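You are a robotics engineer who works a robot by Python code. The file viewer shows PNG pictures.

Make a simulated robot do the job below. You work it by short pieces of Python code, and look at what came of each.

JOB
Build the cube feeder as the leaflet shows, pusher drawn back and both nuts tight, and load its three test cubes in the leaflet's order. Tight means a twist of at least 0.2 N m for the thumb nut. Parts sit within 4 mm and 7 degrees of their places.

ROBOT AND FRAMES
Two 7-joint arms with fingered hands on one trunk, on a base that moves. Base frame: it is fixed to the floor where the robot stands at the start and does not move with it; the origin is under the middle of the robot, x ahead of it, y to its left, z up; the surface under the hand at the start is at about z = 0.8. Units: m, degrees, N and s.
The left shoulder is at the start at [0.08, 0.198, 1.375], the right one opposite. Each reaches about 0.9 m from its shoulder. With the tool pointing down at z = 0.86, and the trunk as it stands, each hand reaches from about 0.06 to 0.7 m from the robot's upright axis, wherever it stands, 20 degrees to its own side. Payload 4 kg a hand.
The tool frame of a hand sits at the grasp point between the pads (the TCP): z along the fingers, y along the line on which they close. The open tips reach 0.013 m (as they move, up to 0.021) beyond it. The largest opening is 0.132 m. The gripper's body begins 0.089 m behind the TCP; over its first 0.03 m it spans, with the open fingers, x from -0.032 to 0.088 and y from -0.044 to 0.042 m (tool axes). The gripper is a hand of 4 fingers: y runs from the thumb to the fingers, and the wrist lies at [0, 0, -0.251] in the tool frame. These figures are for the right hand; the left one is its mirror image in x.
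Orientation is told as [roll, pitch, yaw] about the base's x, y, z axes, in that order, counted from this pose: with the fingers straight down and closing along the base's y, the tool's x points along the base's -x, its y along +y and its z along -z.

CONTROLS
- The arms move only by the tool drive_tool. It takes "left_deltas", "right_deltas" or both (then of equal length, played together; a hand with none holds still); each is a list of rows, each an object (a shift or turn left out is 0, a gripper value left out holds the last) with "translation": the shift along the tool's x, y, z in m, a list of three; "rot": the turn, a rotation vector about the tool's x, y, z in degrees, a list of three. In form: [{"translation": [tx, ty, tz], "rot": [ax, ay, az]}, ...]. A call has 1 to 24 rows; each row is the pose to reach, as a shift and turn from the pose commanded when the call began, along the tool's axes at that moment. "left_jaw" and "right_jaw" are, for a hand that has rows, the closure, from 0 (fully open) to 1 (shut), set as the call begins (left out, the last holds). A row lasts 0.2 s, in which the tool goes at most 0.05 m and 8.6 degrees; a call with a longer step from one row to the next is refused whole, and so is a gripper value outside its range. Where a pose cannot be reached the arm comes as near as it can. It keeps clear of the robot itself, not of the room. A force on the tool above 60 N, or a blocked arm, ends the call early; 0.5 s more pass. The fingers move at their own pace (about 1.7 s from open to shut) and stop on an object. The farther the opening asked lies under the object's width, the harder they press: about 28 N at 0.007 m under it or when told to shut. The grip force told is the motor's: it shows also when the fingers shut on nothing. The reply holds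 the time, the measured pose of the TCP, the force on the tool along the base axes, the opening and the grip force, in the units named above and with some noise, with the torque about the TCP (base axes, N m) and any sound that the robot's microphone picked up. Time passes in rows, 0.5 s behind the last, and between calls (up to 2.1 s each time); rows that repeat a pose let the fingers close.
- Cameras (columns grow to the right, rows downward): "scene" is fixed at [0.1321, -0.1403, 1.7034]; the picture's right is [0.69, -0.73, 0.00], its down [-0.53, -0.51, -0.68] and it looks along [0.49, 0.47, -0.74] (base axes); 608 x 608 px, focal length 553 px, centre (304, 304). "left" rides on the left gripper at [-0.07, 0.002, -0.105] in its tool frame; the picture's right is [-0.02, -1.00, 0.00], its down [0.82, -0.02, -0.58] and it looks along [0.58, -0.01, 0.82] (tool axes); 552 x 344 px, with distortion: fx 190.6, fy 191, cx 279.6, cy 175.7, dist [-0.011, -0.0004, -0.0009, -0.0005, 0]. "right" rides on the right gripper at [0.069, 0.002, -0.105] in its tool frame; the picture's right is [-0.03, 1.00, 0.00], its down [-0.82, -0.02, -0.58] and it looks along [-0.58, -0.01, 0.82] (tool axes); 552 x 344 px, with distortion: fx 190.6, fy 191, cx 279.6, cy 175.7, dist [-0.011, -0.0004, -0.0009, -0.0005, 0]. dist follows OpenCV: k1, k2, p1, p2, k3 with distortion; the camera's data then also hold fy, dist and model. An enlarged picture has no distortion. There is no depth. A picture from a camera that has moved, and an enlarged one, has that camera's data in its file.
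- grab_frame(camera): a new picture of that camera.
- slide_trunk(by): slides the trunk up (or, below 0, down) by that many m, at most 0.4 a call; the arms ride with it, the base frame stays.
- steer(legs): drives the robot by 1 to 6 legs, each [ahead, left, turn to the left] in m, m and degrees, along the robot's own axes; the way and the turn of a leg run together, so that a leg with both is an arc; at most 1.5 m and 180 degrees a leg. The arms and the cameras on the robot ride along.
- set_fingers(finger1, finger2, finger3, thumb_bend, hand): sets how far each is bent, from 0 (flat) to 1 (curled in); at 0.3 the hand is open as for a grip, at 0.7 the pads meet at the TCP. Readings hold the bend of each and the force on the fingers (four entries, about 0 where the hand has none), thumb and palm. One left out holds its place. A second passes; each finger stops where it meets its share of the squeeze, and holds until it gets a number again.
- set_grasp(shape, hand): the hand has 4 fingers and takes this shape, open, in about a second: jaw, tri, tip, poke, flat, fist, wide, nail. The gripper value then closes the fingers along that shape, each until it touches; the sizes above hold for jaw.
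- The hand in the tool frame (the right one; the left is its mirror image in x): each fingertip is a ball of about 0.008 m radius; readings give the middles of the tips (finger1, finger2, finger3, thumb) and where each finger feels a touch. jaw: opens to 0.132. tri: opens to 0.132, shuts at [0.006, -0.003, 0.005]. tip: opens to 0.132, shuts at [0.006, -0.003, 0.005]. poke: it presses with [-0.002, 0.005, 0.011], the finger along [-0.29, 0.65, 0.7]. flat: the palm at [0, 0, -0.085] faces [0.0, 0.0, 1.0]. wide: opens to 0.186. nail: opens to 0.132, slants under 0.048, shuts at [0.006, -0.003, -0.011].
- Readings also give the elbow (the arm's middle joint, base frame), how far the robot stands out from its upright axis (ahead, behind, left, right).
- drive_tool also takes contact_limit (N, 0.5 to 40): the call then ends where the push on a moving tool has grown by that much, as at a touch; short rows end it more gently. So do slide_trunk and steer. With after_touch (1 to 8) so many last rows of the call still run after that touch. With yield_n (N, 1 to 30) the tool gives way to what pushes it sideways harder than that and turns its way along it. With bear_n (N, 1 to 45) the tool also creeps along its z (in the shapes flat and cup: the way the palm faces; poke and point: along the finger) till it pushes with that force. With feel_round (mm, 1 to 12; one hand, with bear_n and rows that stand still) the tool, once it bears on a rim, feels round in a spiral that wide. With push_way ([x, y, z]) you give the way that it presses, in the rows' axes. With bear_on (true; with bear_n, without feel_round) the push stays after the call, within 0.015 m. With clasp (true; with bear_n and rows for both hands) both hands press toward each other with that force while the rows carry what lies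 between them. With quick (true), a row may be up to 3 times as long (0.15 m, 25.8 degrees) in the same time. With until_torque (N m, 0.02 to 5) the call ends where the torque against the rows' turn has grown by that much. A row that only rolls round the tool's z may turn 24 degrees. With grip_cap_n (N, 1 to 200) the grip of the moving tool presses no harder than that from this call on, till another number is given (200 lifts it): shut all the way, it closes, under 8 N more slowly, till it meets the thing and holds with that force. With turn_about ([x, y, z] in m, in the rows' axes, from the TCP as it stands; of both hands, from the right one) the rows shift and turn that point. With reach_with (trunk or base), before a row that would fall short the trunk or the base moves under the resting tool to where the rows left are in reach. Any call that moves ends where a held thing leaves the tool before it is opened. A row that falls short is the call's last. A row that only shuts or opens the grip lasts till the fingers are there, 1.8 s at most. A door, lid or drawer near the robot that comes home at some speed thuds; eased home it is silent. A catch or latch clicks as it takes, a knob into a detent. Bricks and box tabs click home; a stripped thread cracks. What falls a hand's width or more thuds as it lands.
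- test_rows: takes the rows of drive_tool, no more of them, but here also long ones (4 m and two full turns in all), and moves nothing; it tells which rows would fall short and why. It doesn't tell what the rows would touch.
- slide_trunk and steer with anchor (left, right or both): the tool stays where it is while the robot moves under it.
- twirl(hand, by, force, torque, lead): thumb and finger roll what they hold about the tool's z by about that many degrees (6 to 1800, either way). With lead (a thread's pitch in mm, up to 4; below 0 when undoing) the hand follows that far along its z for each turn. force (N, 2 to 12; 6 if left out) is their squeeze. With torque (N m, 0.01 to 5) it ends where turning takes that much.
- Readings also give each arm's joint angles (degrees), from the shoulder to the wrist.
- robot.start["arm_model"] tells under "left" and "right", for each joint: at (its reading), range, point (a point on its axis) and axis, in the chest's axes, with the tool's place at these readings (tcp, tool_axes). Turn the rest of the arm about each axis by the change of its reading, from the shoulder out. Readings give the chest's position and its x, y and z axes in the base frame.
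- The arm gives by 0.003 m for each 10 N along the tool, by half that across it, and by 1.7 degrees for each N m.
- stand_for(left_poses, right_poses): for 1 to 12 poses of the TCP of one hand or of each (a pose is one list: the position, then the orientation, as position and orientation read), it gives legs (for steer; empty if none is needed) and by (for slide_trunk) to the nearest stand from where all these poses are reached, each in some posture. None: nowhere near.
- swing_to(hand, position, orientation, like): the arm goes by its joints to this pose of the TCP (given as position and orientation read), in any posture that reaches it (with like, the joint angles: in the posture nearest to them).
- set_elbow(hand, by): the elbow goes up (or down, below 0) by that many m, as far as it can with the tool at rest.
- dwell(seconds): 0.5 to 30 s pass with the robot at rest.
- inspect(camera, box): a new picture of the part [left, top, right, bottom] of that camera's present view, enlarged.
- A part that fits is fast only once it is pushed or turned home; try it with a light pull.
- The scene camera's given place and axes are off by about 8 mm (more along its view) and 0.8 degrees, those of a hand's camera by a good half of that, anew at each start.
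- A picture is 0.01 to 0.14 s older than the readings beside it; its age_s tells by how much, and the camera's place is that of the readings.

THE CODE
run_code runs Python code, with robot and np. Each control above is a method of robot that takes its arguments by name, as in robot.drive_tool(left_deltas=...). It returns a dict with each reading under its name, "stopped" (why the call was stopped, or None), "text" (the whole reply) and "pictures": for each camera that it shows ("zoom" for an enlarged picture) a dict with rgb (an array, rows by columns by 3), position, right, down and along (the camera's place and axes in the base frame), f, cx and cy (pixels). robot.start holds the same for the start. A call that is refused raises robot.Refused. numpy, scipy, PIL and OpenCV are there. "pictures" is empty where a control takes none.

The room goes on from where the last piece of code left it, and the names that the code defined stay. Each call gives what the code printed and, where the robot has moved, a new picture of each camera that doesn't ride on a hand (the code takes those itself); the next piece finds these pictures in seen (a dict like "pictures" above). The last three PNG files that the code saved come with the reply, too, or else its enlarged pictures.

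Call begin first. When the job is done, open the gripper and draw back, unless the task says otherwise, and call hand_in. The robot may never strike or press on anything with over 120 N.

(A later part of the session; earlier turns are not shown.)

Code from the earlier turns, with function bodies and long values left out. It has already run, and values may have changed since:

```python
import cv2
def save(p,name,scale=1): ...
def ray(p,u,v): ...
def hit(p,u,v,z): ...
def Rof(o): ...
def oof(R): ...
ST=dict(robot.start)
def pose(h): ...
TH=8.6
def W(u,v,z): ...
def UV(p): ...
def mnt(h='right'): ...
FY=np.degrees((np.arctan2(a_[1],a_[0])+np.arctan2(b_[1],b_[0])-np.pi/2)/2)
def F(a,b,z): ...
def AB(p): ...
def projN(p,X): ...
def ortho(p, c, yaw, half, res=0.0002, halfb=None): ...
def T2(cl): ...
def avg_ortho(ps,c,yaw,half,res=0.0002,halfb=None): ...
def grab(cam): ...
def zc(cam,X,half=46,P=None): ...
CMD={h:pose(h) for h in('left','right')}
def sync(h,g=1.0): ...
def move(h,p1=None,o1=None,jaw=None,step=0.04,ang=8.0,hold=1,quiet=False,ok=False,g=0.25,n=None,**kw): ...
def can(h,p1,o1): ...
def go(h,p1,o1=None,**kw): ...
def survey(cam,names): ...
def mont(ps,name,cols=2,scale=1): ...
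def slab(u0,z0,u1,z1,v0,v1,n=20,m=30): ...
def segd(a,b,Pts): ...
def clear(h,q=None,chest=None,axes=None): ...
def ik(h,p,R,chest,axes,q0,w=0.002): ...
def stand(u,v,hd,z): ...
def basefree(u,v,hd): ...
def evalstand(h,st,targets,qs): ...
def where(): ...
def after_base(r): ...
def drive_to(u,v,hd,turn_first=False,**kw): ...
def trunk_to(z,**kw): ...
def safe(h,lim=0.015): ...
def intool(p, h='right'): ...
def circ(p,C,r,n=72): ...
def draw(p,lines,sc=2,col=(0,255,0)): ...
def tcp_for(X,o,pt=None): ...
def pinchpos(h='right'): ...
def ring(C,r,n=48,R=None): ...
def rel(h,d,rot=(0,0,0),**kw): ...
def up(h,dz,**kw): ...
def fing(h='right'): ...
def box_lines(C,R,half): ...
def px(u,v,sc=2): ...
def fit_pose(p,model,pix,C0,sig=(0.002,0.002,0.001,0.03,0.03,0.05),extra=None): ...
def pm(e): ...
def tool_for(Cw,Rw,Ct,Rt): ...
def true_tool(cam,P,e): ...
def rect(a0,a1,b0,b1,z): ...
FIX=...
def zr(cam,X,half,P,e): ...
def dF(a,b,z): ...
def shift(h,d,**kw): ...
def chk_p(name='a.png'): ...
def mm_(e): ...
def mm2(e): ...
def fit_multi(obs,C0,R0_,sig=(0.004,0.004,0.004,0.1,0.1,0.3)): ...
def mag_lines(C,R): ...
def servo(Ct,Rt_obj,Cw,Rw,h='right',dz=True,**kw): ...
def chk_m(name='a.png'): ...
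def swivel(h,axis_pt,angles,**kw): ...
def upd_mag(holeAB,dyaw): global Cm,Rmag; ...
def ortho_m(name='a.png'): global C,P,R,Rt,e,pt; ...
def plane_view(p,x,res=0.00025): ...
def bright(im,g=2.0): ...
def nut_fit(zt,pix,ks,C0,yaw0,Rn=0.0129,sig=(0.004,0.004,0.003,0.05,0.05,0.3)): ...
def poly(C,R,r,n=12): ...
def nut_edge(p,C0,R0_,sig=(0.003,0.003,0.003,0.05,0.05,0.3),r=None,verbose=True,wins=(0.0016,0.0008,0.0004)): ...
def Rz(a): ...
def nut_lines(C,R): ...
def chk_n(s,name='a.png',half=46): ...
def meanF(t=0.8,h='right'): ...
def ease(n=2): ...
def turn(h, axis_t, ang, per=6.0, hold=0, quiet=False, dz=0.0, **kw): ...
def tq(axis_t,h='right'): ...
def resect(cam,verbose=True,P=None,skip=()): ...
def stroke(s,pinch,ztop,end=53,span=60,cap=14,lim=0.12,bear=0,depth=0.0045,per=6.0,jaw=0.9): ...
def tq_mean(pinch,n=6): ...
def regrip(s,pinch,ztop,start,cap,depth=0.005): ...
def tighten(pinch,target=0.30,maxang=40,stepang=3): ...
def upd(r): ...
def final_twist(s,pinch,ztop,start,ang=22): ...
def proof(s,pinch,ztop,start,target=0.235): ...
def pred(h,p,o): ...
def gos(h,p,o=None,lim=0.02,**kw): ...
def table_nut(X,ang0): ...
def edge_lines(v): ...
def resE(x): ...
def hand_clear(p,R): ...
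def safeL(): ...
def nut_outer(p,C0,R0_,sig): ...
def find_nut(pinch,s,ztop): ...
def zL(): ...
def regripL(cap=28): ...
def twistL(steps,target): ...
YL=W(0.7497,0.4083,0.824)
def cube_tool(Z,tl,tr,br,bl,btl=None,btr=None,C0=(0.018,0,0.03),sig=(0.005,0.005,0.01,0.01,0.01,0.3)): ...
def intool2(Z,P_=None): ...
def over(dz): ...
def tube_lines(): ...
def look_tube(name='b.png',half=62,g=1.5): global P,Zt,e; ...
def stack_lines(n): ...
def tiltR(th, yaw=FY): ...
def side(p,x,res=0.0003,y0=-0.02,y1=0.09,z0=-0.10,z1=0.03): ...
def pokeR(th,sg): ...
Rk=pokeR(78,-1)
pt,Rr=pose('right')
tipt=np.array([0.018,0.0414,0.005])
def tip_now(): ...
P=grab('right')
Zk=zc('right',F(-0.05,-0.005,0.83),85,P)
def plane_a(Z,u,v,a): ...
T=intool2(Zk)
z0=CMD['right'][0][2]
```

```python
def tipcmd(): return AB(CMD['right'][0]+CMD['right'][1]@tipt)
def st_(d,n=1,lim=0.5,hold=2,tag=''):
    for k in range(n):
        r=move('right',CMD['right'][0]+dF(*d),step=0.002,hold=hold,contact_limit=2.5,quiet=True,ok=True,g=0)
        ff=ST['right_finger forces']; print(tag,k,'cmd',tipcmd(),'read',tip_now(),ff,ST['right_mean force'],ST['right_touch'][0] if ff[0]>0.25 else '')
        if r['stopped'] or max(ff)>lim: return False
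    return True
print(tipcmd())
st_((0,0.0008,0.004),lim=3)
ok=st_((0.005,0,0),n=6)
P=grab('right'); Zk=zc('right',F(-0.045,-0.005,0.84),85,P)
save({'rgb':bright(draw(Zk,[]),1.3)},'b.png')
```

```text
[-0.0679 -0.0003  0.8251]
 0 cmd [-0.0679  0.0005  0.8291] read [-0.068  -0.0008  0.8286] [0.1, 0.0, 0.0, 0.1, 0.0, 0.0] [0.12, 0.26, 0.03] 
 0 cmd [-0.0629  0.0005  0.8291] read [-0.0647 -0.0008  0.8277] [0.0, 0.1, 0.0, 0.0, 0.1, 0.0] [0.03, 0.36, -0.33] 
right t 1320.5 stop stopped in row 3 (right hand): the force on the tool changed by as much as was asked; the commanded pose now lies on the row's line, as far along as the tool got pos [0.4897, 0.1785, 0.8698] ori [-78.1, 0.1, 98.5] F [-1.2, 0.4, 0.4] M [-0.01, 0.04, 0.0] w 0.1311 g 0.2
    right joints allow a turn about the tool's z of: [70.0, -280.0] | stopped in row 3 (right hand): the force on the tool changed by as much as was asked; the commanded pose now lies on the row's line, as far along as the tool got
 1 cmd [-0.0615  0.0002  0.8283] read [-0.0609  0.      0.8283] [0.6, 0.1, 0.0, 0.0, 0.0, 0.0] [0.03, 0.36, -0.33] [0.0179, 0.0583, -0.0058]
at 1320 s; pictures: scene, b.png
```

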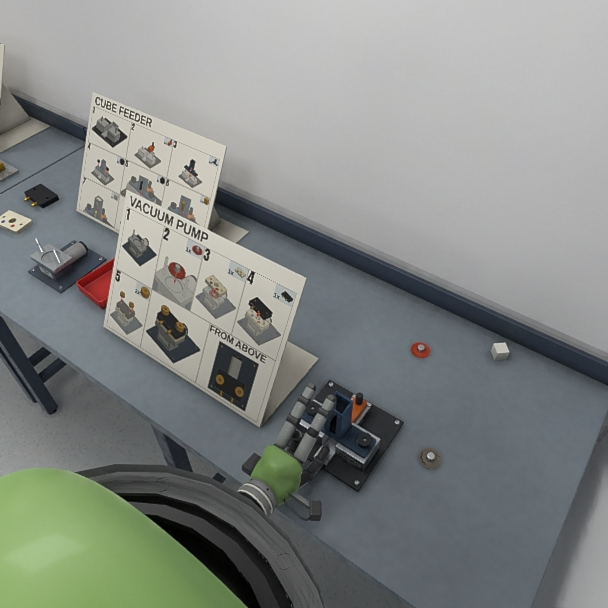

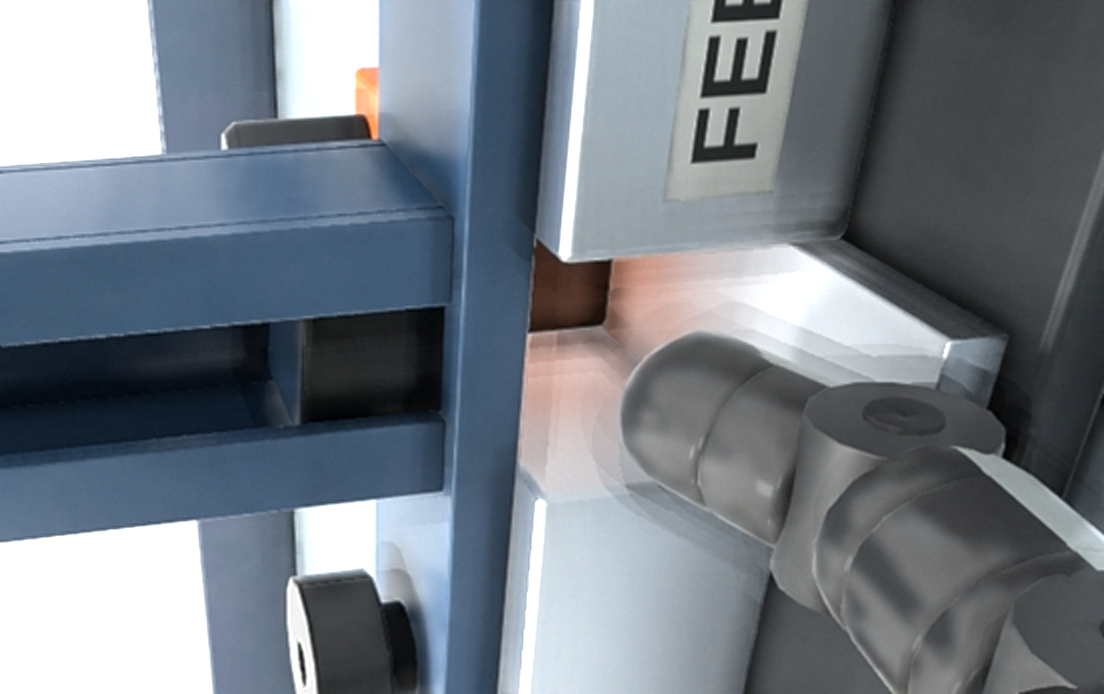

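```python
Rk=pokeR(74.5,-1)
move('right',F(-0.064,0.0003,0.8298)-Rk@tipt,Rk,step=0.002,ang=1.5,hold=2,quiet=True,g=0)
print(tipcmd(),tip_now())
ok=st_((0.004,0,0),n=7)
P=grab('right'); Zk=zc('right',F(-0.045,-0.005,0.84),85,P)
save({'rgb':bright(draw(Zk,[]),1.3)},'b.png')
```

```text
[-0.064   0.0003  0.8298] [-0.0626  0.0006  0.831 ]
 0 cmd [-0.06    0.0003  0.8298] read [-0.0592 -0.0003  0.8316] [0.0, 0.0, 0.0, 0.0, 0.0, 0.0] [-0.27, -0.23, -0.05] 
 1 cmd [-0.056   0.0003  0.8298] read [-0.0547 -0.0001  0.8316] [0.0, 0.0, 0.0, 0.0, 0.0, 0.0] [0.0, -0.47, -0.31] 
 2 cmd [-0.052   0.0003  0.8298] read [-0.0524 -0.002   0.8308] [0.0, 0.1, 0.1, 0.0, 0.1, 0.0] [0.06, -0.25, -0.08] 
 3 cmd [-0.048   0.0003  0.8298] read [-0.0479  0.0008  0.8324] [0.0, 0.1, 0.1, 0.0, 0.0, 0.0] [0.09, 0.08, 0.4] 
 4 cmd [-0.044   0.0003  0.8298] read [-0.0439 -0.0012  0.8321] [0.0, 0.0, 0.0, 0.0, 0.1, 0.0] [-0.04, -0.22, -0.14] 
 5 cmd [-0.04    0.0003  0.8298] read [-0.0406  0.0002  0.8314] [0.1, 0.0, 0.1, 0.1, 0.0, 0.0] [0.25, -0.23, 0.0] 
 6 cmd [-0.036   0.0003  0.8298] read [-0.0361  0.0004  0.8313] [0.0, 0.0, 0.1, 0.1, 0.0, 0.1] [0.09, -0.04, -0.27]
at 1330 s; pictures: scene, b.png
```

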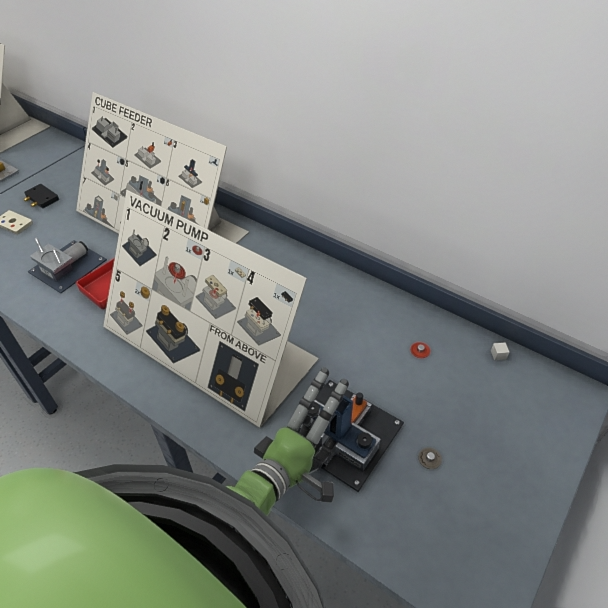

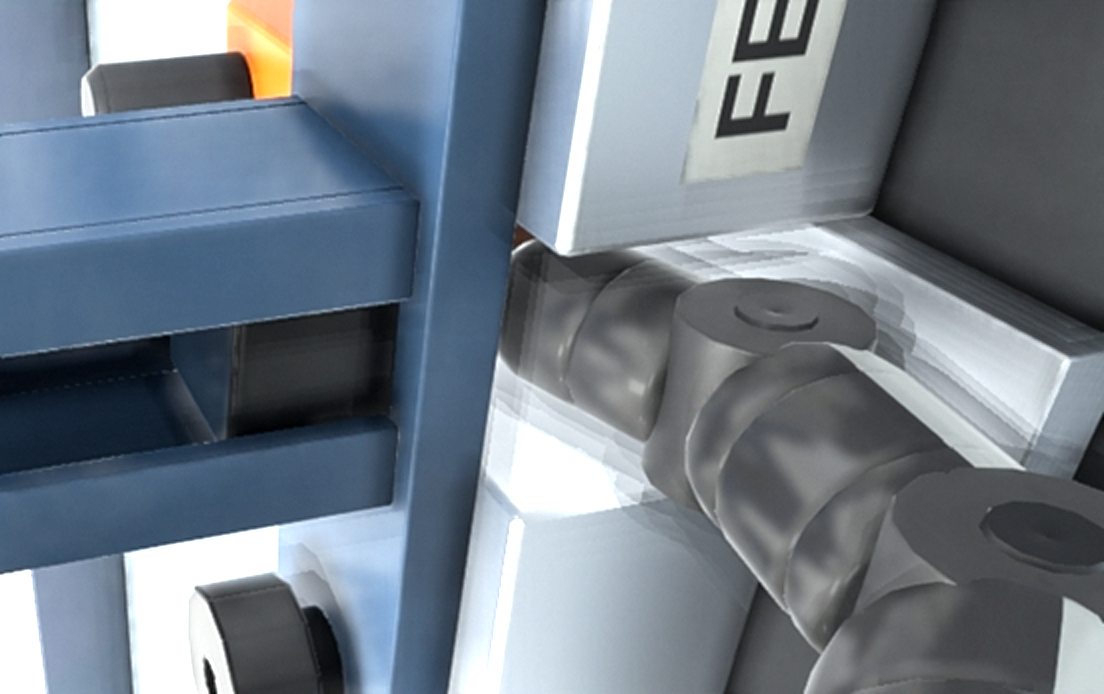

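```python
ok=st_((0,0,-0.0012)) and st_((0.003,0,0),n=4)
def snap():
    global P,Zk
    P=grab('right'); Zk=zc('right',F(-0.038,-0.003,0.848),85,P)
    return np.ascontiguousarray(np.rot90(bright(Zk['rgb'],1.6),-1))
s0=snap(); save({'rgb':s0},'b.png',1.6)
```

```text
0 cmd [-0.036   0.0003  0.8286] read [-0.0363  0.0007  0.8308] [0.1, 0.0, 0.0, 0.1, 0.0, 0.0] [0.06, -0.07, 0.14] 
 0 cmd [-0.033   0.0003  0.8286] read [-0.0313 -0.0012  0.8301] [0.1, 0.1, 0.1, 0.0, 0.1, 0.0] [0.1, 0.39, 0.44] 
 1 cmd [-0.03    0.0003  0.8286] read [-0.0295 -0.0012  0.8289] [0.4, 0.0, 0.0, 0.1, 0.0, 0.1] [-0.19, 0.14, 0.48] [0.0179, 0.0583, -0.0058]
 2 cmd [-0.027   0.0003  0.8286] read [-0.0266 -0.0001  0.8285] [0.1, 0.1, 0.0, 0.0, 0.0, 0.1] [0.02, 0.17, -0.1] 
 3 cmd [-0.024   0.0003  0.8286] read [-0.0217  0.0005  0.8293] [0.0, 0.0, 0.0, 0.0, 0.0, 0.0] [0.2, 0.1, 0.49]
at 1335 s; pictures: scene, b.png
```

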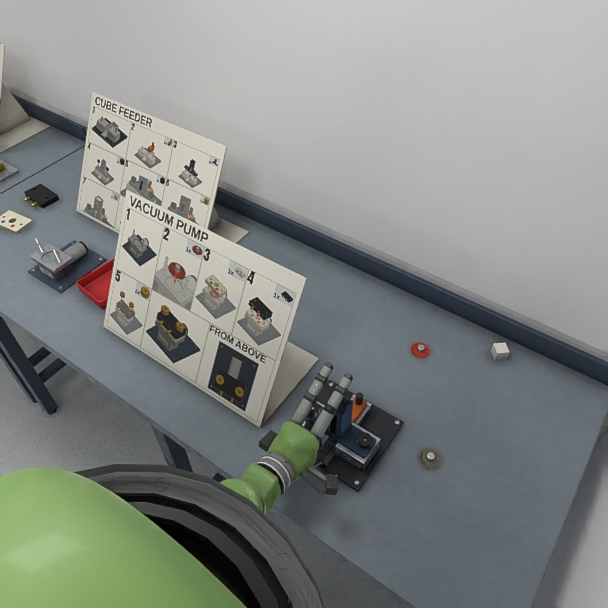

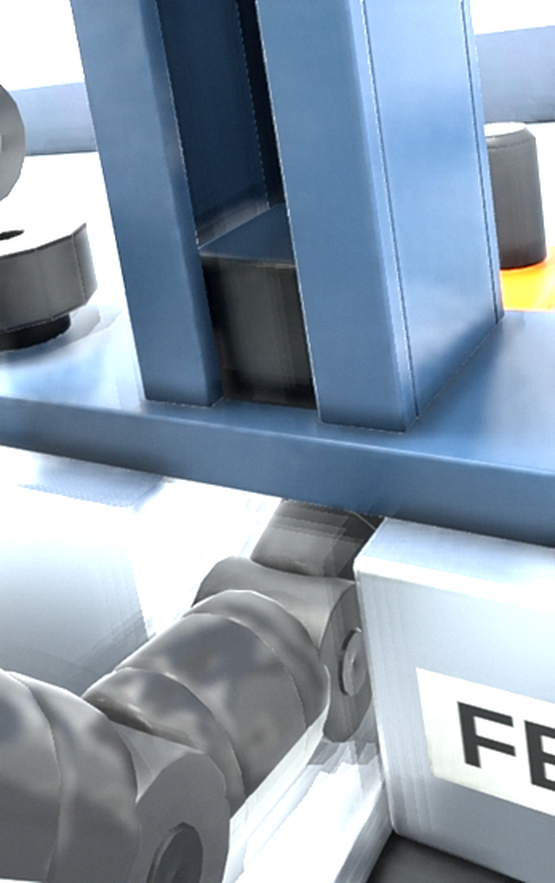

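```python
def front(Z,a=-0.0335,res=0.00015,b0=0.02,b1=-0.02,z0=0.875,z1=0.832):
    bs=np.arange(b0,b1,-res); zs=np.arange(z0,z1,-res); B_,Z_=np.meshgrid(bs,zs)
    X=F(a,0,0)+B_[...,None]*dF(0,1,0)+Z_[...,None]*np.array([0,0,1.])
    uv=projN(Z,X).astype(np.float32); im=cv2.remap(Z['rgb'],uv[...,0],uv[...,1],cv2.INTER_CUBIC)
    return (255*(im/255.)**0.6).astype(np.uint8)
ims=[front(Zk)]
st_((0.0015,0,0.0005))
for k in range(6):
    ok=st_((0,0,0.0008),lim=0.4); snap(); ims.append(front(Zk))
    if not ok: break
mont(ims,'a.png',cols=4)
```

```text
0 cmd [-0.0225  0.0003  0.8291] read [-0.0206  0.0006  0.8309] [0.0, 0.0, 0.0, 0.0, 0.0, 0.0] [-0.06, -0.24, -0.16] 
 0 cmd [-0.0225  0.0003  0.8299] read [-0.0207  0.0005  0.8309] [0.0, 0.1, 0.1, 0.0, 0.0, 0.0] [0.05, 0.4, 0.33] 
 0 cmd [-0.0225  0.0003  0.8307] read [-0.0209  0.0008  0.8314] [0.0, 0.0, 0.0, 0.1, 0.0, 0.1] [0.01, 0.06, -0.08] 
 0 cmd [-0.0225  0.0003  0.8315] read [-0.0219  0.001   0.8321] [0.3, 0.1, 0.1, 0.0, 0.1, 0.1] [-0.13, 0.25, -0.07] [0.0179, 0.0583, -0.0058]
 0 cmd [-0.0225  0.0003  0.8323] read [-0.0215  0.0004  0.8325] [0.2, 0.1, 0.0, 0.0, 0.1, 0.0] [0.21, -0.47, -0.07] 
 0 cmd [-0.0225  0.0003  0.8331] read [-0.0208 -0.0007  0.8338] [0.1, 0.1, 0.1, 0.0, 0.1, 0.1] [-0.24, 0.08, -0.33] 
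 0 cmd [-0.0225  0.0003  0.8339] read [-0.021  -0.0005  0.8343] [0.2, 0.0, 0.0, 0.0, 0.0, 0.0] [0.43, 0.05, -0.56]
at 1341 s; pictures: scene, a.png
```

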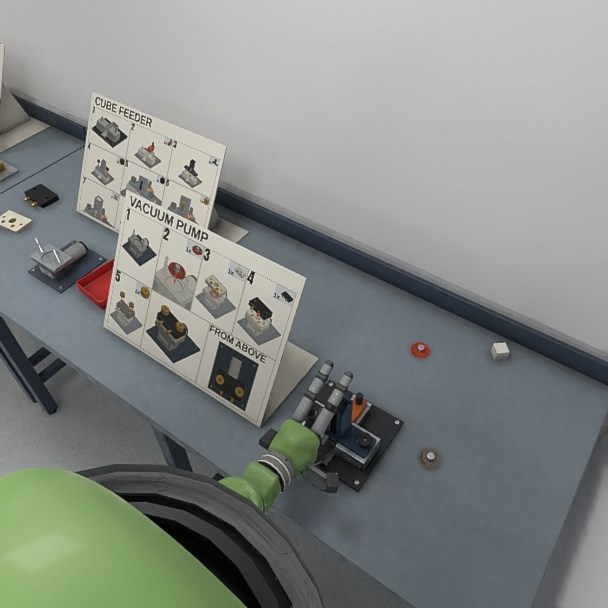

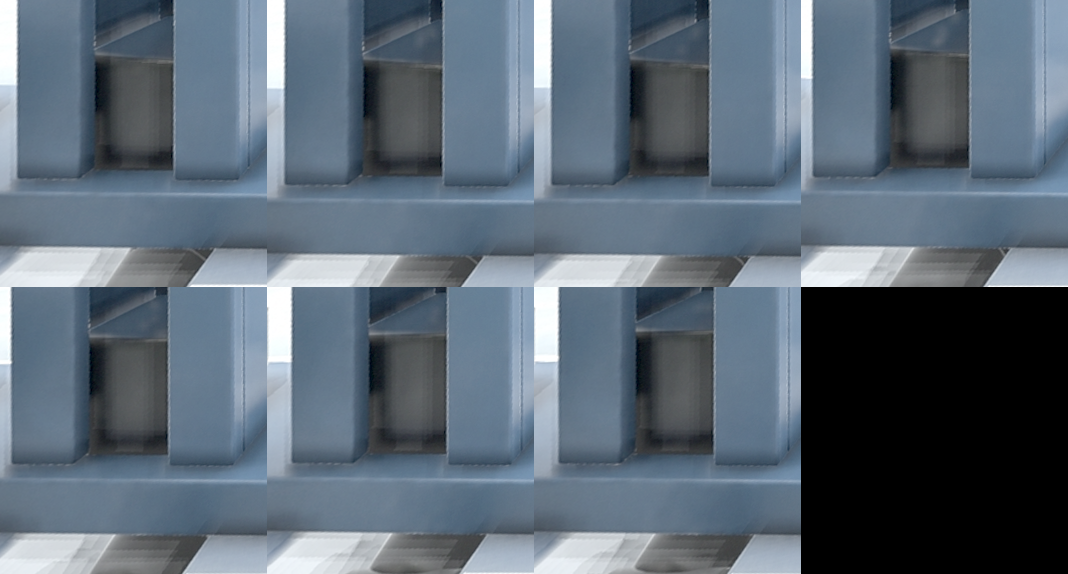

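```python
ims=[]
for k in range(3):
    ok=st_((0,-0.001,0),lim=0.7); snap(); ims.append(front(Zk))
    if not ok: break
for k in range(5):
    ok=st_((0,0,-0.001),lim=0.7); snap(); ims.append(front(Zk))
    if not ok: break
mont(ims,'a.png',cols=4)
```

```text
0 cmd [-0.0225 -0.0007  0.8339] read [-0.0224 -0.0019  0.8351] [0.2, 0.0, 0.0, 0.1, 0.0, 0.1] [0.33, -0.12, -0.11] 
 0 cmd [-0.0225 -0.0017  0.8339] read [-0.0219 -0.0018  0.8348] [0.2, 0.0, 0.0, 0.0, 0.0, 0.0] [-0.75, -0.19, -0.52] 
 0 cmd [-0.0225 -0.0027  0.8339] read [-0.0226 -0.0028  0.8342] [0.2, 0.0, 0.1, 0.0, 0.1, 0.0] [-0.16, -0.17, -0.35] 
 0 cmd [-0.0225 -0.0027  0.8329] read [-0.0212 -0.0016  0.8352] [0.5, 0.0, 0.0, 0.1, 0.0, 0.0] [-0.1, 0.09, -0.43] [0.0179, 0.0583, -0.0058]
 0 cmd [-0.0225 -0.0027  0.8319] read [-0.0212 -0.0024  0.833 ] [1.2, 0.0, 0.0, 0.1, 0.1, 0.0] [-0.17, 1.23, -0.15] [0.0271, 0.0517, -0.0159]
at 1346 s; pictures: scene, a.png
```

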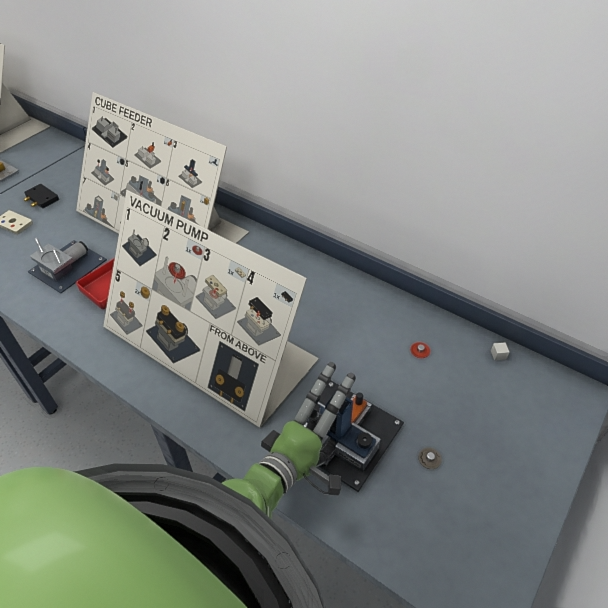

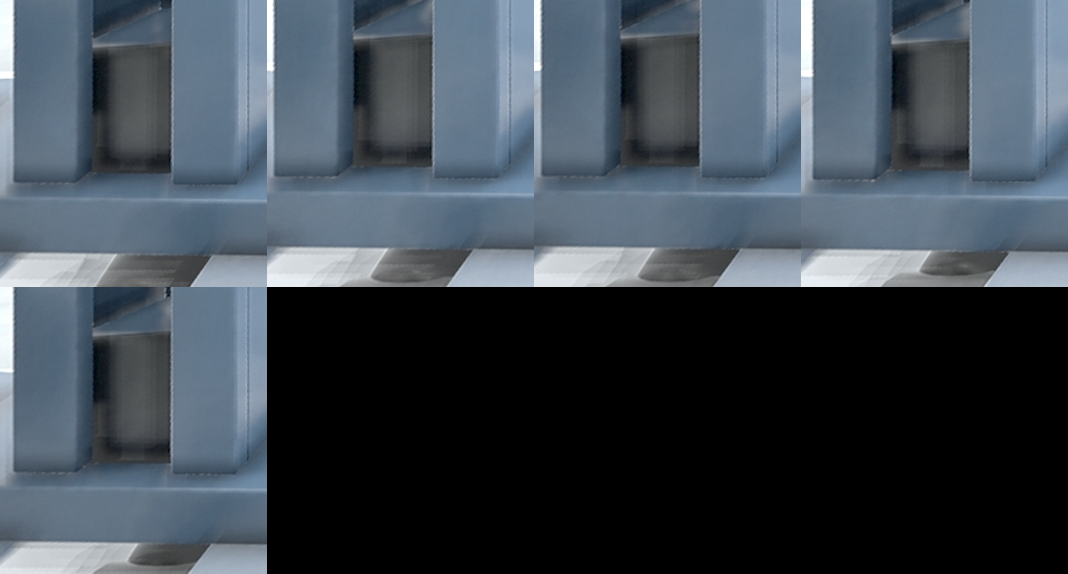

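```python
ims=[]
st_((0,0.0006,0),lim=2); snap(); ims.append(front(Zk))
for k in range(4):
    ok=st_((0,0,-0.001),lim=1.6); snap(); ims.append(front(Zk))
    if not ok: break
mont(ims,'a.png',cols=4)
```

```text
0 cmd [-0.0225 -0.0021  0.8319] read [-0.0226 -0.0043  0.8304] [0.3, 0.0, 0.1, 0.1, 0.0, 0.0] [-0.07, 0.38, -0.25] [0.0271, 0.0517, -0.0159]
 0 cmd [-0.0225 -0.0021  0.8309] read [-0.0213 -0.0042  0.8308] [0.3, 0.0, 0.0, 0.0, 0.0, 0.0] [0.21, -0.02, -0.09] [0.0271, 0.0517, -0.0159]
 0 cmd [-0.0225 -0.0021  0.8299] read [-0.0211 -0.0032  0.8306] [0.2, 0.0, 0.0, 0.0, 0.0, 0.0] [-0.33, -0.14, -0.52] 
 0 cmd [-0.0225 -0.0021  0.8289] read [-0.0216 -0.0027  0.8285] [0.7, 0.0, 0.1, 0.0, 0.0, 0.1] [-0.4, -0.31, 0.08] [0.018, 0.0609, -0.0111]
 0 cmd [-0.0225 -0.0021  0.8279] read [-0.0213 -0.0025  0.8293] [1.2, 0.0, 0.0, 0.0, 0.0, 0.1] [0.0, -0.39, 0.51] [0.0188, 0.0618, -0.0107]
at 1353 s; pictures: scene, a.png
```

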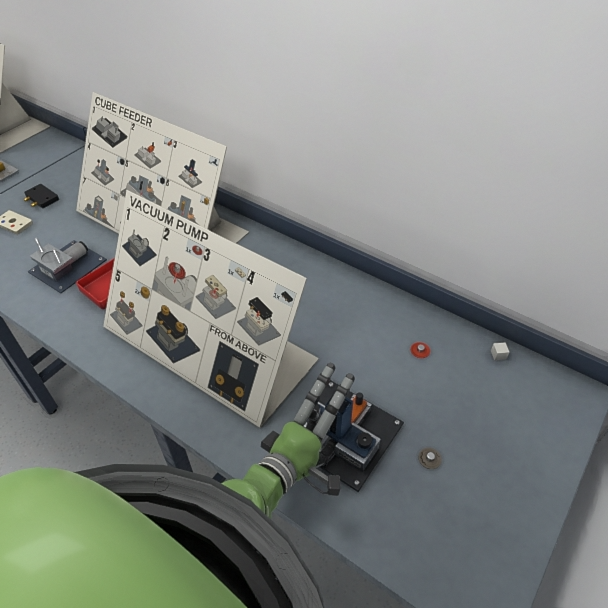

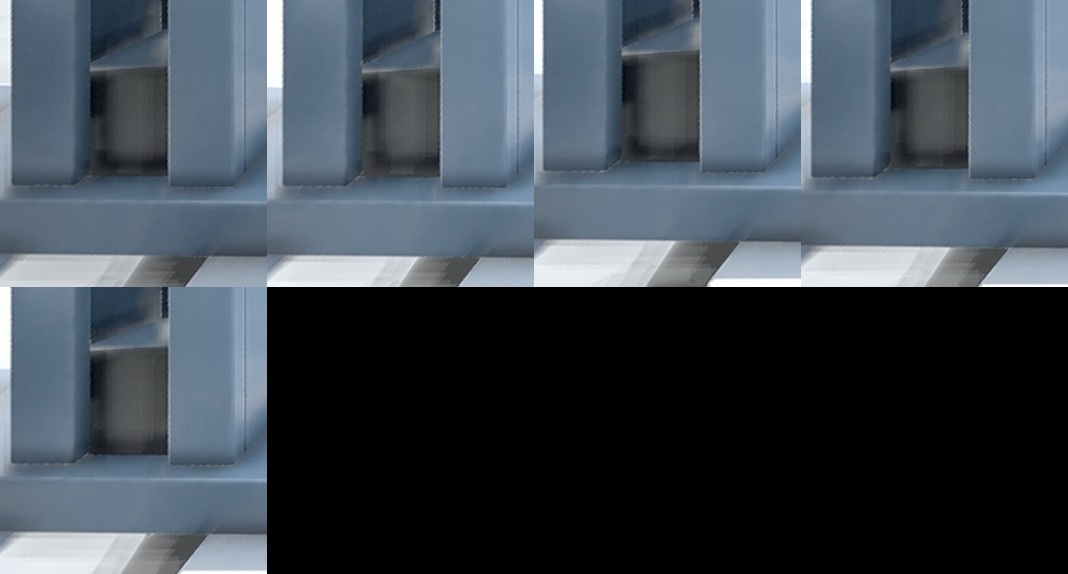

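```python
ims=[]
st_((-0.002,0,0.0008),lim=2); snap(); ims.append(front(Zk))
for k in range(7):
    ok=st_((-0.003,0.0001,0.0001),lim=1.8); snap(); ims.append(front(Zk))
    if not ok: break
mont(ims,'a.png',cols=4)
```

```text
0 cmd [-0.0245 -0.0021  0.8287] read [-0.0213 -0.0042  0.8286] [0.5, 0.0, 0.1, 0.0, 0.0, 0.0] [-0.09, -0.12, -0.4] [0.0188, 0.0618, -0.0107]
 0 cmd [-0.0275 -0.002   0.8288] read [-0.0273 -0.0027  0.8301] [0.5, 0.1, 0.0, 0.0, 0.0, 0.0] [0.47, -0.37, 0.29] [0.0188, 0.0618, -0.0107]
 0 cmd [-0.0305 -0.0019  0.8289] read [-0.0287 -0.0026  0.8296] [0.2, 0.1, 0.0, 0.0, 0.1, 0.1] [0.02, -0.04, 0.44] 
 0 cmd [-0.0335 -0.0018  0.829 ] read [-0.0329 -0.0015  0.8298] [0.2, 0.0, 0.0, 0.1, 0.0, 0.1] [0.33, -0.33, -0.4] 
 0 cmd [-0.0365 -0.0017  0.8291] read [-0.0358 -0.0017  0.8298] [0.3, 0.0, 0.0, 0.0, 0.1, 0.1] [-0.07, 0.33, -0.38] [0.0188, 0.0618, -0.0107]
 0 cmd [-0.0395 -0.0016  0.8292] read [-0.0395 -0.0014  0.8295] [0.1, 0.0, 0.0, 0.0, 0.0, 0.1] [-0.31, 0.12, -0.31] 
 0 cmd [-0.0425 -0.0015  0.8293] read [-0.0422 -0.0013  0.8299] [0.0, 0.1, 0.0, 0.0, 0.1, 0.0] [-0.16, 0.4, -0.28] 
 0 cmd [-0.0455 -0.0014  0.8294] read [-0.0449 -0.001   0.8289] [0.0, 0.1, 0.0, 0.0, 0.0, 0.1] [-0.2, -0.09, 0.23]
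at 1362 s; pictures: scene, a.png
```

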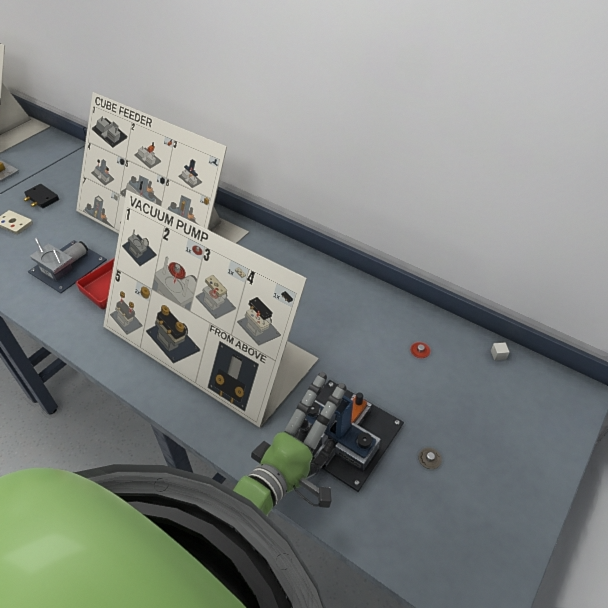

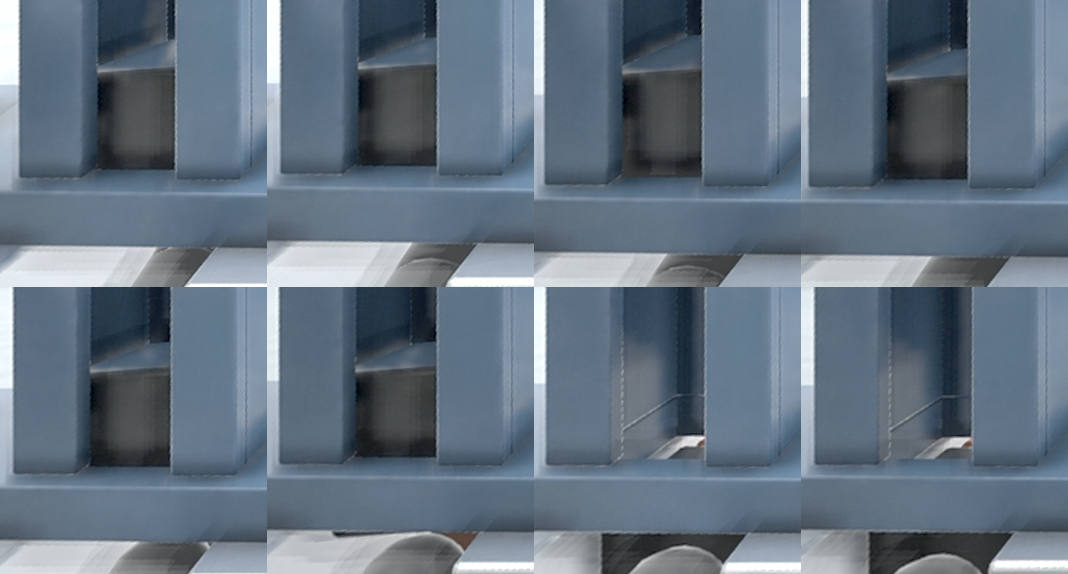

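```python
st_((-0.004,0.0003,0.0004),n=2,lim=1.8)
st_((-0.012,0,0.002),lim=1.8)
st_((-0.015,0,0.003),lim=1.8)
P=grab('right'); Zk=zc('right',F(-0.04,-0.0,0.828),70,P)
save({'rgb':bright(draw(Zk,[]),1.3)},'b.png')
```

```text
0 cmd [-0.0495 -0.0011  0.8298] read [-0.0492 -0.001   0.8303] [0.0, 0.0, 0.0, 0.1, 0.1, 0.0] [-0.38, 0.16, -0.13] 
 1 cmd [-0.0535 -0.0008  0.8302] read [-0.0534 -0.001   0.8311] [0.0, 0.0, 0.1, 0.0, 0.1, 0.1] [0.22, -0.02, 0.11] 
 0 cmd [-0.0655 -0.0008  0.8322] read [-0.0664 -0.0003  0.8343] [0.0, 0.0, 0.1, 0.0, 0.0, 0.1] [-0.51, 0.42, -0.03] 
 0 cmd [-0.0805 -0.0008  0.8352] read [-0.0805 -0.0009  0.8363] [0.1, 0.0, 0.1, 0.0, 0.1, 0.0] [-0.27, 0.12, 0.06]
at 1369 s; pictures: scene, b.png
```

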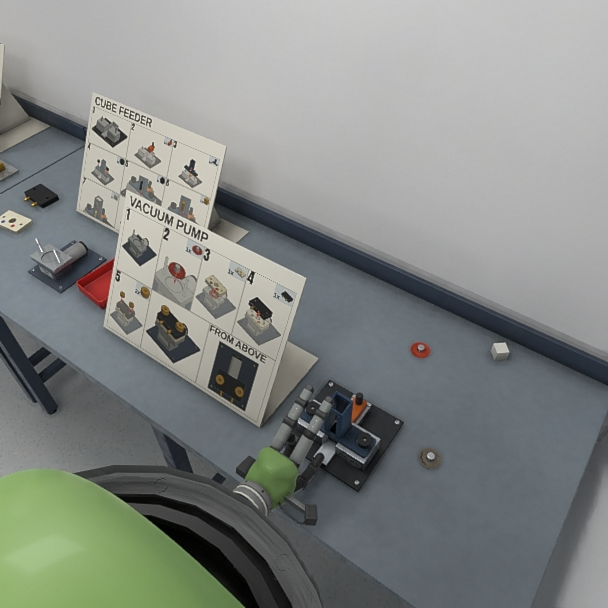

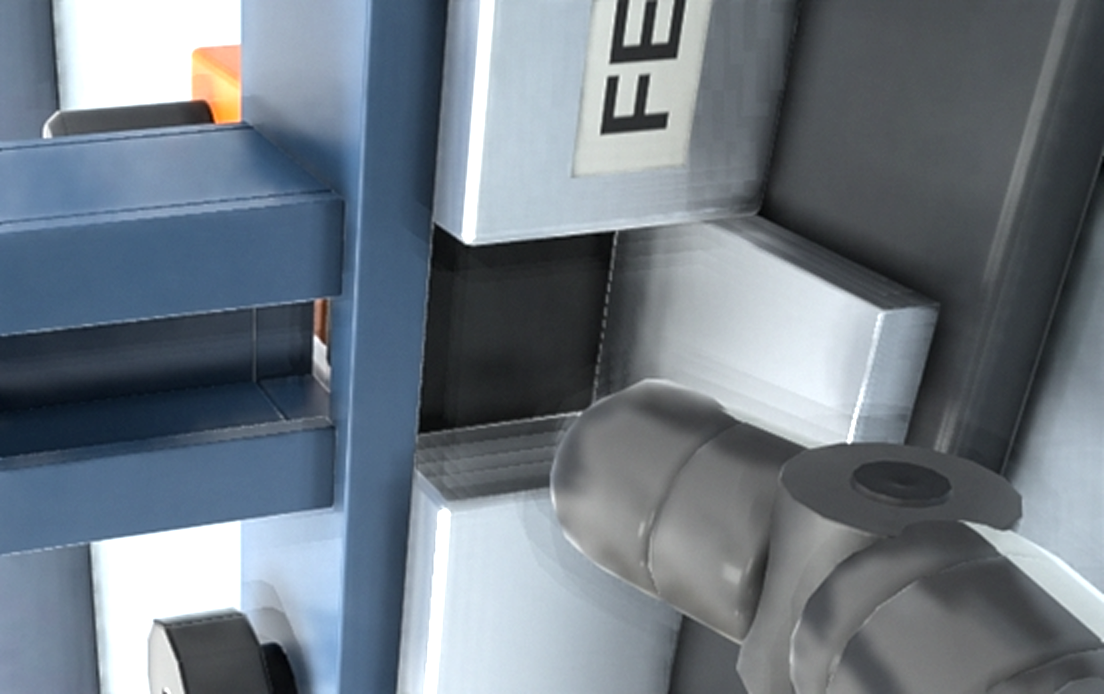

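```python
for nm,(u,v) in [('cube',(614,238)),('cube',(598,395)),('block/floor',(714,218)),('strip front R',(880,310))]:
    print(nm,AB(hit(Zk,*px(u,v),0.814)))
gos('right',CMD['right'][0]+dF(-0.02,0,0.03),step=0.01,contact_limit=3)
gos('right',CMD['right'][0]+dF(-0.03,0,0.08),step=0.02)
r=upd(robot.set_grasp(shape='tip',hand='right')); r=upd(robot.dwell(seconds=2.0)); fing()
print(AB(pose('right')[0]))
```

```text
cube [-0.0258 -0.006   0.814 ]
cube [-0.0271  0.0118  0.814 ]
block/floor [-0.0442 -0.0131  0.814 ]
strip front R [-0.0708 -0.0124  0.814 ]
   clear 0.09 0.469 0.138 q [-56.9, -16.1, 4.3, 85.5, 80.7, 63.2, 82.0] chest z 1.4303
   clear 0.139 0.498 0.106 q [-63.2, -25.8, 11.8, 101.0, 85.3, 74.2, 64.6] chest z 1.4303
   fingers [0.1, 0.1, 0.0, 0.1, 0.1, 0.1] [0.3, 0.3, 0.3, 0.3] [[0.0179, 0.0737, 0.0056], [-0.0178, 0.0731, 0.0054], [-0.0179, -0.0736, 0.0054], [0.0178, -0.0738, 0.0049]] w 0.1316 g 0.1
[-0.1231  0.017   0.9878]
at 1376 s; pictures: scene
```

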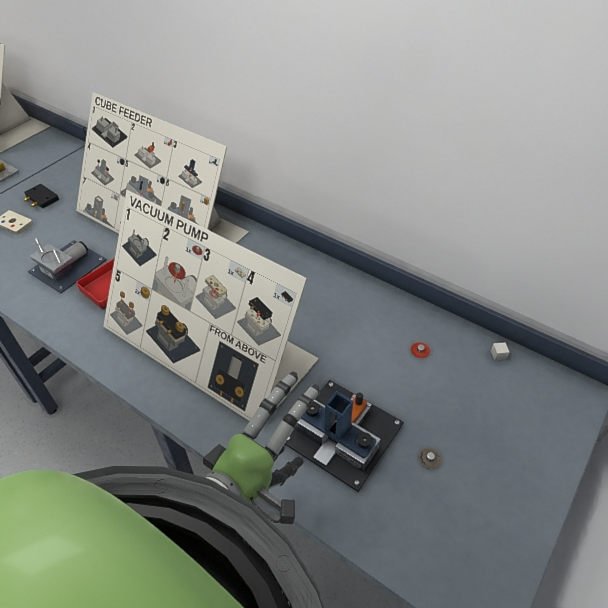

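```python
gos('right',F(-0.14,0,0.995),[0,0,FY],step=0.02,ang=7,jaw=0.3)
drive_to(0.185,0.102,0)
gos('right',F(0.051,-0.004,0.965),[0,0,FY],step=0.03,hold=3)
e,Praw=resect('right'); Zu=zr('right',F(-0.02,0,0.84),40,Praw,e)
print('cam',AB(Zu['position']))
im,ok=ortho(Zu,F(-0.02,0,0.8365),FY,0.02,res=0.00005)
save({'rgb':im},'a.png')
```

```text
clear 0.148 0.476 0.165 q [-29.3, -8.6, 37.9, 88.9, 105.5, 164.4, 44.2] chest z 1.4303
stand [ 0.185  0.104 -0.1    1.429] stop None []
   clear 0.066 0.285 0.181 q [-25.9, 0.4, 23.4, 90.9, 115.7, 153.1, 51.5] chest z 1.4294
   resect [2, 3] mm [ 1.12 -0.67 -1.06] deg [-0.05 -0.05 -0.01] cost 3.5
cam [-0.0202  0.0002  1.0732]
at 1385 s; pictures: scene, a.png
```

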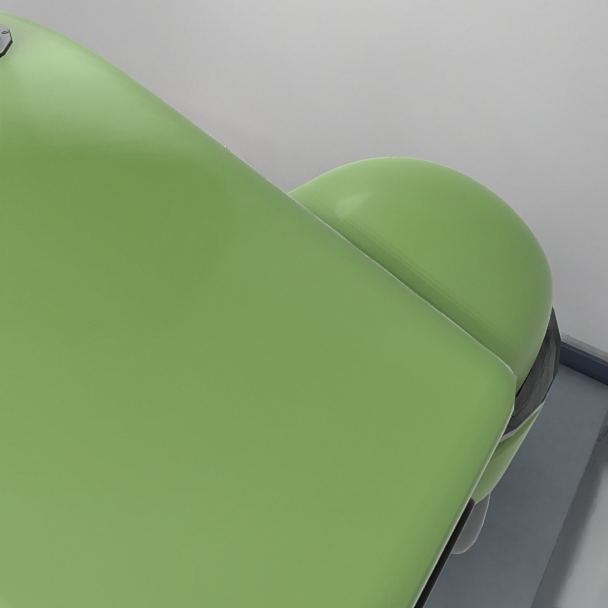

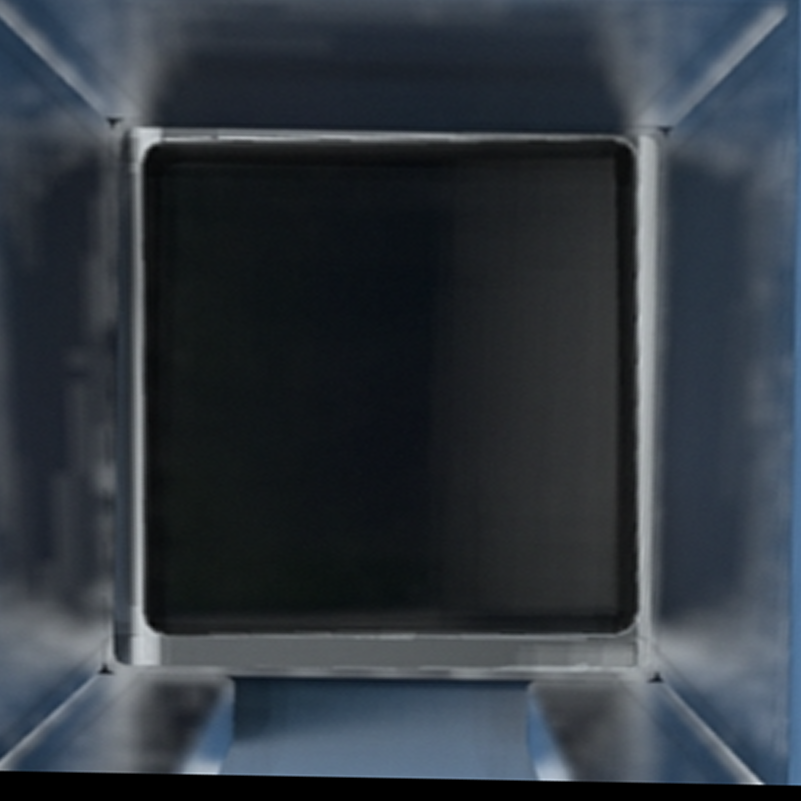

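```python
h_=0.01225
gos('right',W(0.60,0.03,0.995),[0,0,TH],step=0.03)
gos('right',W(0.47,0.015,0.995),[0,0,TH],step=0.03)
print(basefree(0.345,0.088,23))
drive_to(0.345,0.088,0); safe('right'); print(UV(pose('right')[0]),UV(pose('left')[0]))
drive_to(where()[0],where()[1],23,anchor='right'); safe('right'); print(UV(pose('right')[0]),UV(pose('left')[0]),oof(pose('right')[1]))
oY=[0,0,TH-9]
for p in [W(0.72,0.04,1.0),W(0.81,0.12,1.0),W(0.84,0.21,1.0),W(0.82,0.32,0.99),tcp_for([YL[0],YL[1],0.96],oY),tcp_for([YL[0],YL[1],0.89],oY),tcp_for([YL[0],YL[1],0.819],oY)]:
    print(UV(p),pred('right',p,oY),hand_clear(p,Rof(oY)))
```

```text
clear 0.121 0.305 0.166 q [-19.8, -13.6, 41.0, 91.0, 105.0, 164.9, 35.2] chest z 1.4289
   clear 0.175 0.434 0.131 q [-27.3, -38.6, 43.1, 113.8, 105.2, 164.6, 42.9] chest z 1.4289
(np.float64(0.05191712697600506), np.float64(0.03662062193375537))
stand [0.342 0.089 0.1   1.429] stop None []
   clear 0.151 0.275 0.115 q [-27.3, -38.7, 43.2, 113.8, 105.1, 164.7, 42.8] chest z 1.4292
[ 0.6297 -0.0031  0.9936] [0.4397 0.6671 0.9383]
stand [ 0.346  0.088 23.4    1.429] stop None []
   clear 0.15 0.276 0.152 q [-0.6, -47.1, 28.0, 135.1, 112.8, 156.6, 46.4] chest z 1.4292
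[ 0.6287 -0.0007  0.9938] [0.2042 0.6575 0.9394] [0.1 0.  8.6]
[0.72 0.04 1.  ] (np.float64(0.0), np.float64(0.128), np.float64(0.183)) [0.126 0.132 0.115 0.143]
[0.81 0.12 1.  ] (np.float64(0.0), np.float64(0.1), np.float64(0.093)) [0.158 0.152 0.103 0.149]
[0.84 0.21 1.  ] (np.float64(0.0), np.float64(0.098), np.float64(0.063)) [0.173 0.167 0.116 0.157]
[0.82 0.32 0.99] (np.float64(0.0), np.float64(0.064), np.float64(0.083)) [0.148 0.143 0.092 0.135]
[0.7675 0.4055 0.965 ] (np.float64(0.0), np.float64(0.024), np.float64(0.136)) [0.103 0.09  0.038 0.077]
[0.7675 0.4055 0.895 ] (np.float64(0.0), np.float64(0.031), np.float64(0.136)) [0.085 0.096 0.058 0.072]
[0.7675 0.4055 0.824 ] (np.float64(0.3), np.float64(0.039), np.float64(0.136)) [0.051 0.082 0.052 0.072]
at 1395 s; pictures: scene
```

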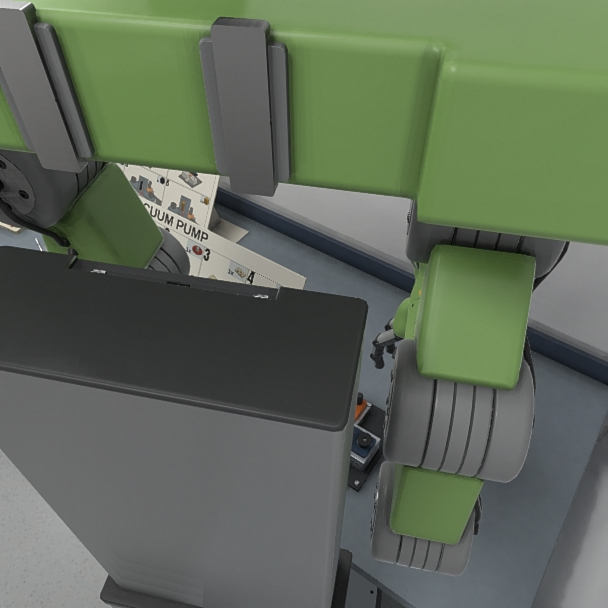

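```python
for p in [W(0.72,0.04,1.0),W(0.81,0.12,1.0),W(0.83,0.21,1.0),W(0.82,0.32,0.99)]:
    gos('right',p,oY,step=0.03,jaw=0.6)
gos('right',W(0.80,0.385,0.94),oY,step=0.02,contact_limit=5,hold=2)
P=grab('right')
RY=Rz(TH-9); CY=np.array([YL[0],YL[1],0.8122])
save({'rgb':draw(P,box_lines(CY,RY,np.full(3,h_)))},'a.png')
```

```text
clear 0.129 0.183 0.167 q [-0.9, -38.9, 49.9, 107.2, 104.7, 165.1, 48.0] chest z 1.4292
   clear 0.1 0.093 0.193 q [-6.6, -13.6, 44.6, 86.9, 105.8, 163.9, 54.9] chest z 1.4291
   clear 0.094 0.073 0.212 q [-15.6, 5.2, 30.0, 81.8, 110.6, 159.2, 68.0] chest z 1.4296
   clear 0.061 0.087 0.213 q [-26.3, 24.2, 13.2, 74.2, 122.4, 144.9, 90.7] chest z 1.4283
   clear 0.047 0.104 0.213 q [-32.3, 37.0, 0.8, 60.4, 138.4, 121.4, 112.6] chest z 1.4283
at 1406 s; pictures: scene, a.png
```

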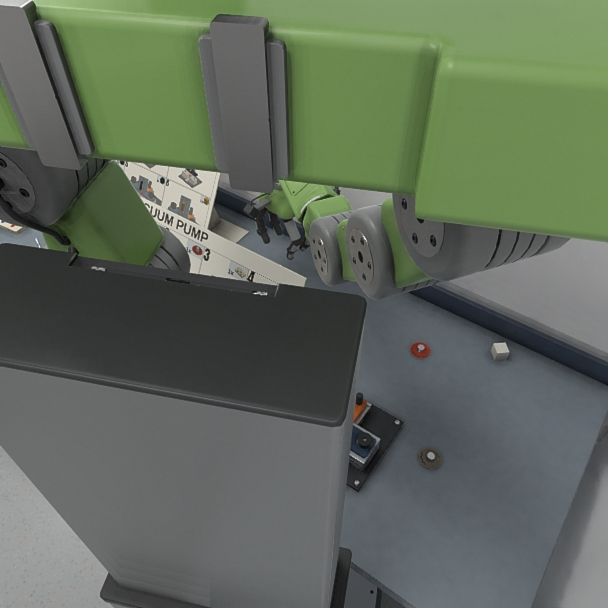

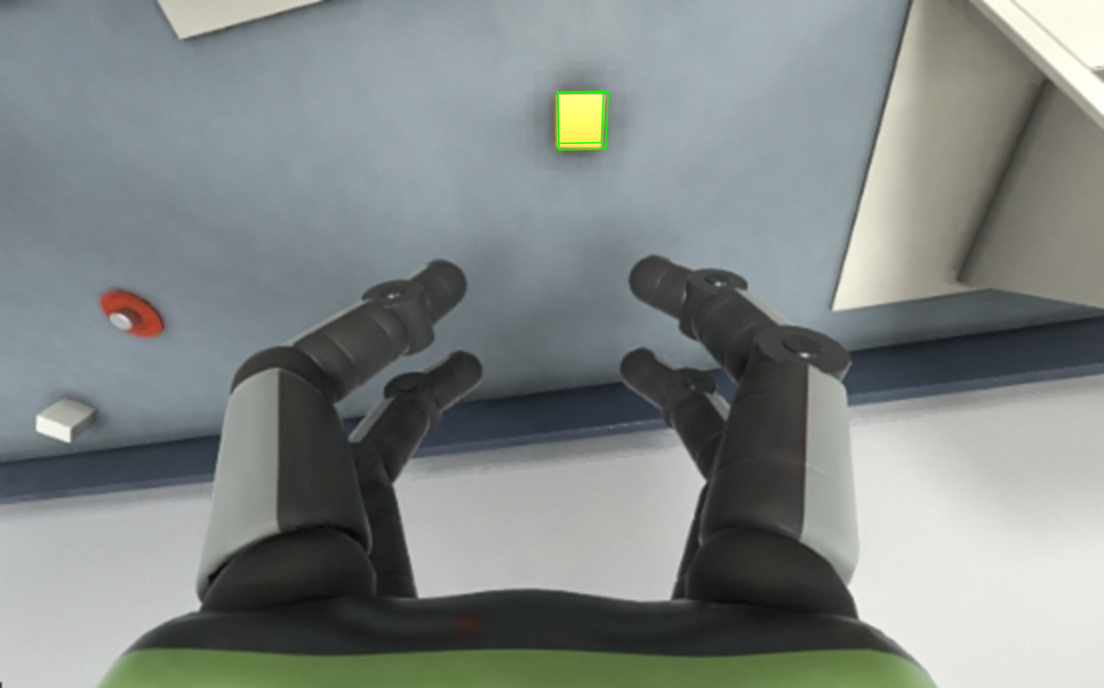

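```python
gos('right',tcp_for([YL[0],YL[1],0.885],oY),oY,step=0.015,contact_limit=4)
gos('right',tcp_for([YL[0],YL[1],0.845],oY),oY,jaw=0.66,step=0.015,contact_limit=4,hold=4)
P=grab('right'); Z2=zc('right',CY,70,P)
save({'rgb':draw(Z2,box_lines(CY,RY,np.full(3,h_)),col=(255,0,0))},'b.png')
print(pose('right')[0],CMD['right'][0],ST['right_contact_force'])
```

```text
clear 0.024 0.138 0.214 q [-36.5, 39.9, -4.4, 53.2, 145.8, 107.4, 124.3] chest z 1.4283
   clear 0.022 0.136 0.213 q [-36.4, 45.0, -8.8, 42.8, 151.7, 94.4, 130.5] chest z 1.4293
[0.6974 0.5169 0.8498] [0.698 0.516 0.85 ] [-0.2, 0.7, 1.2]
at 1412 s; pictures: scene, b.png
```

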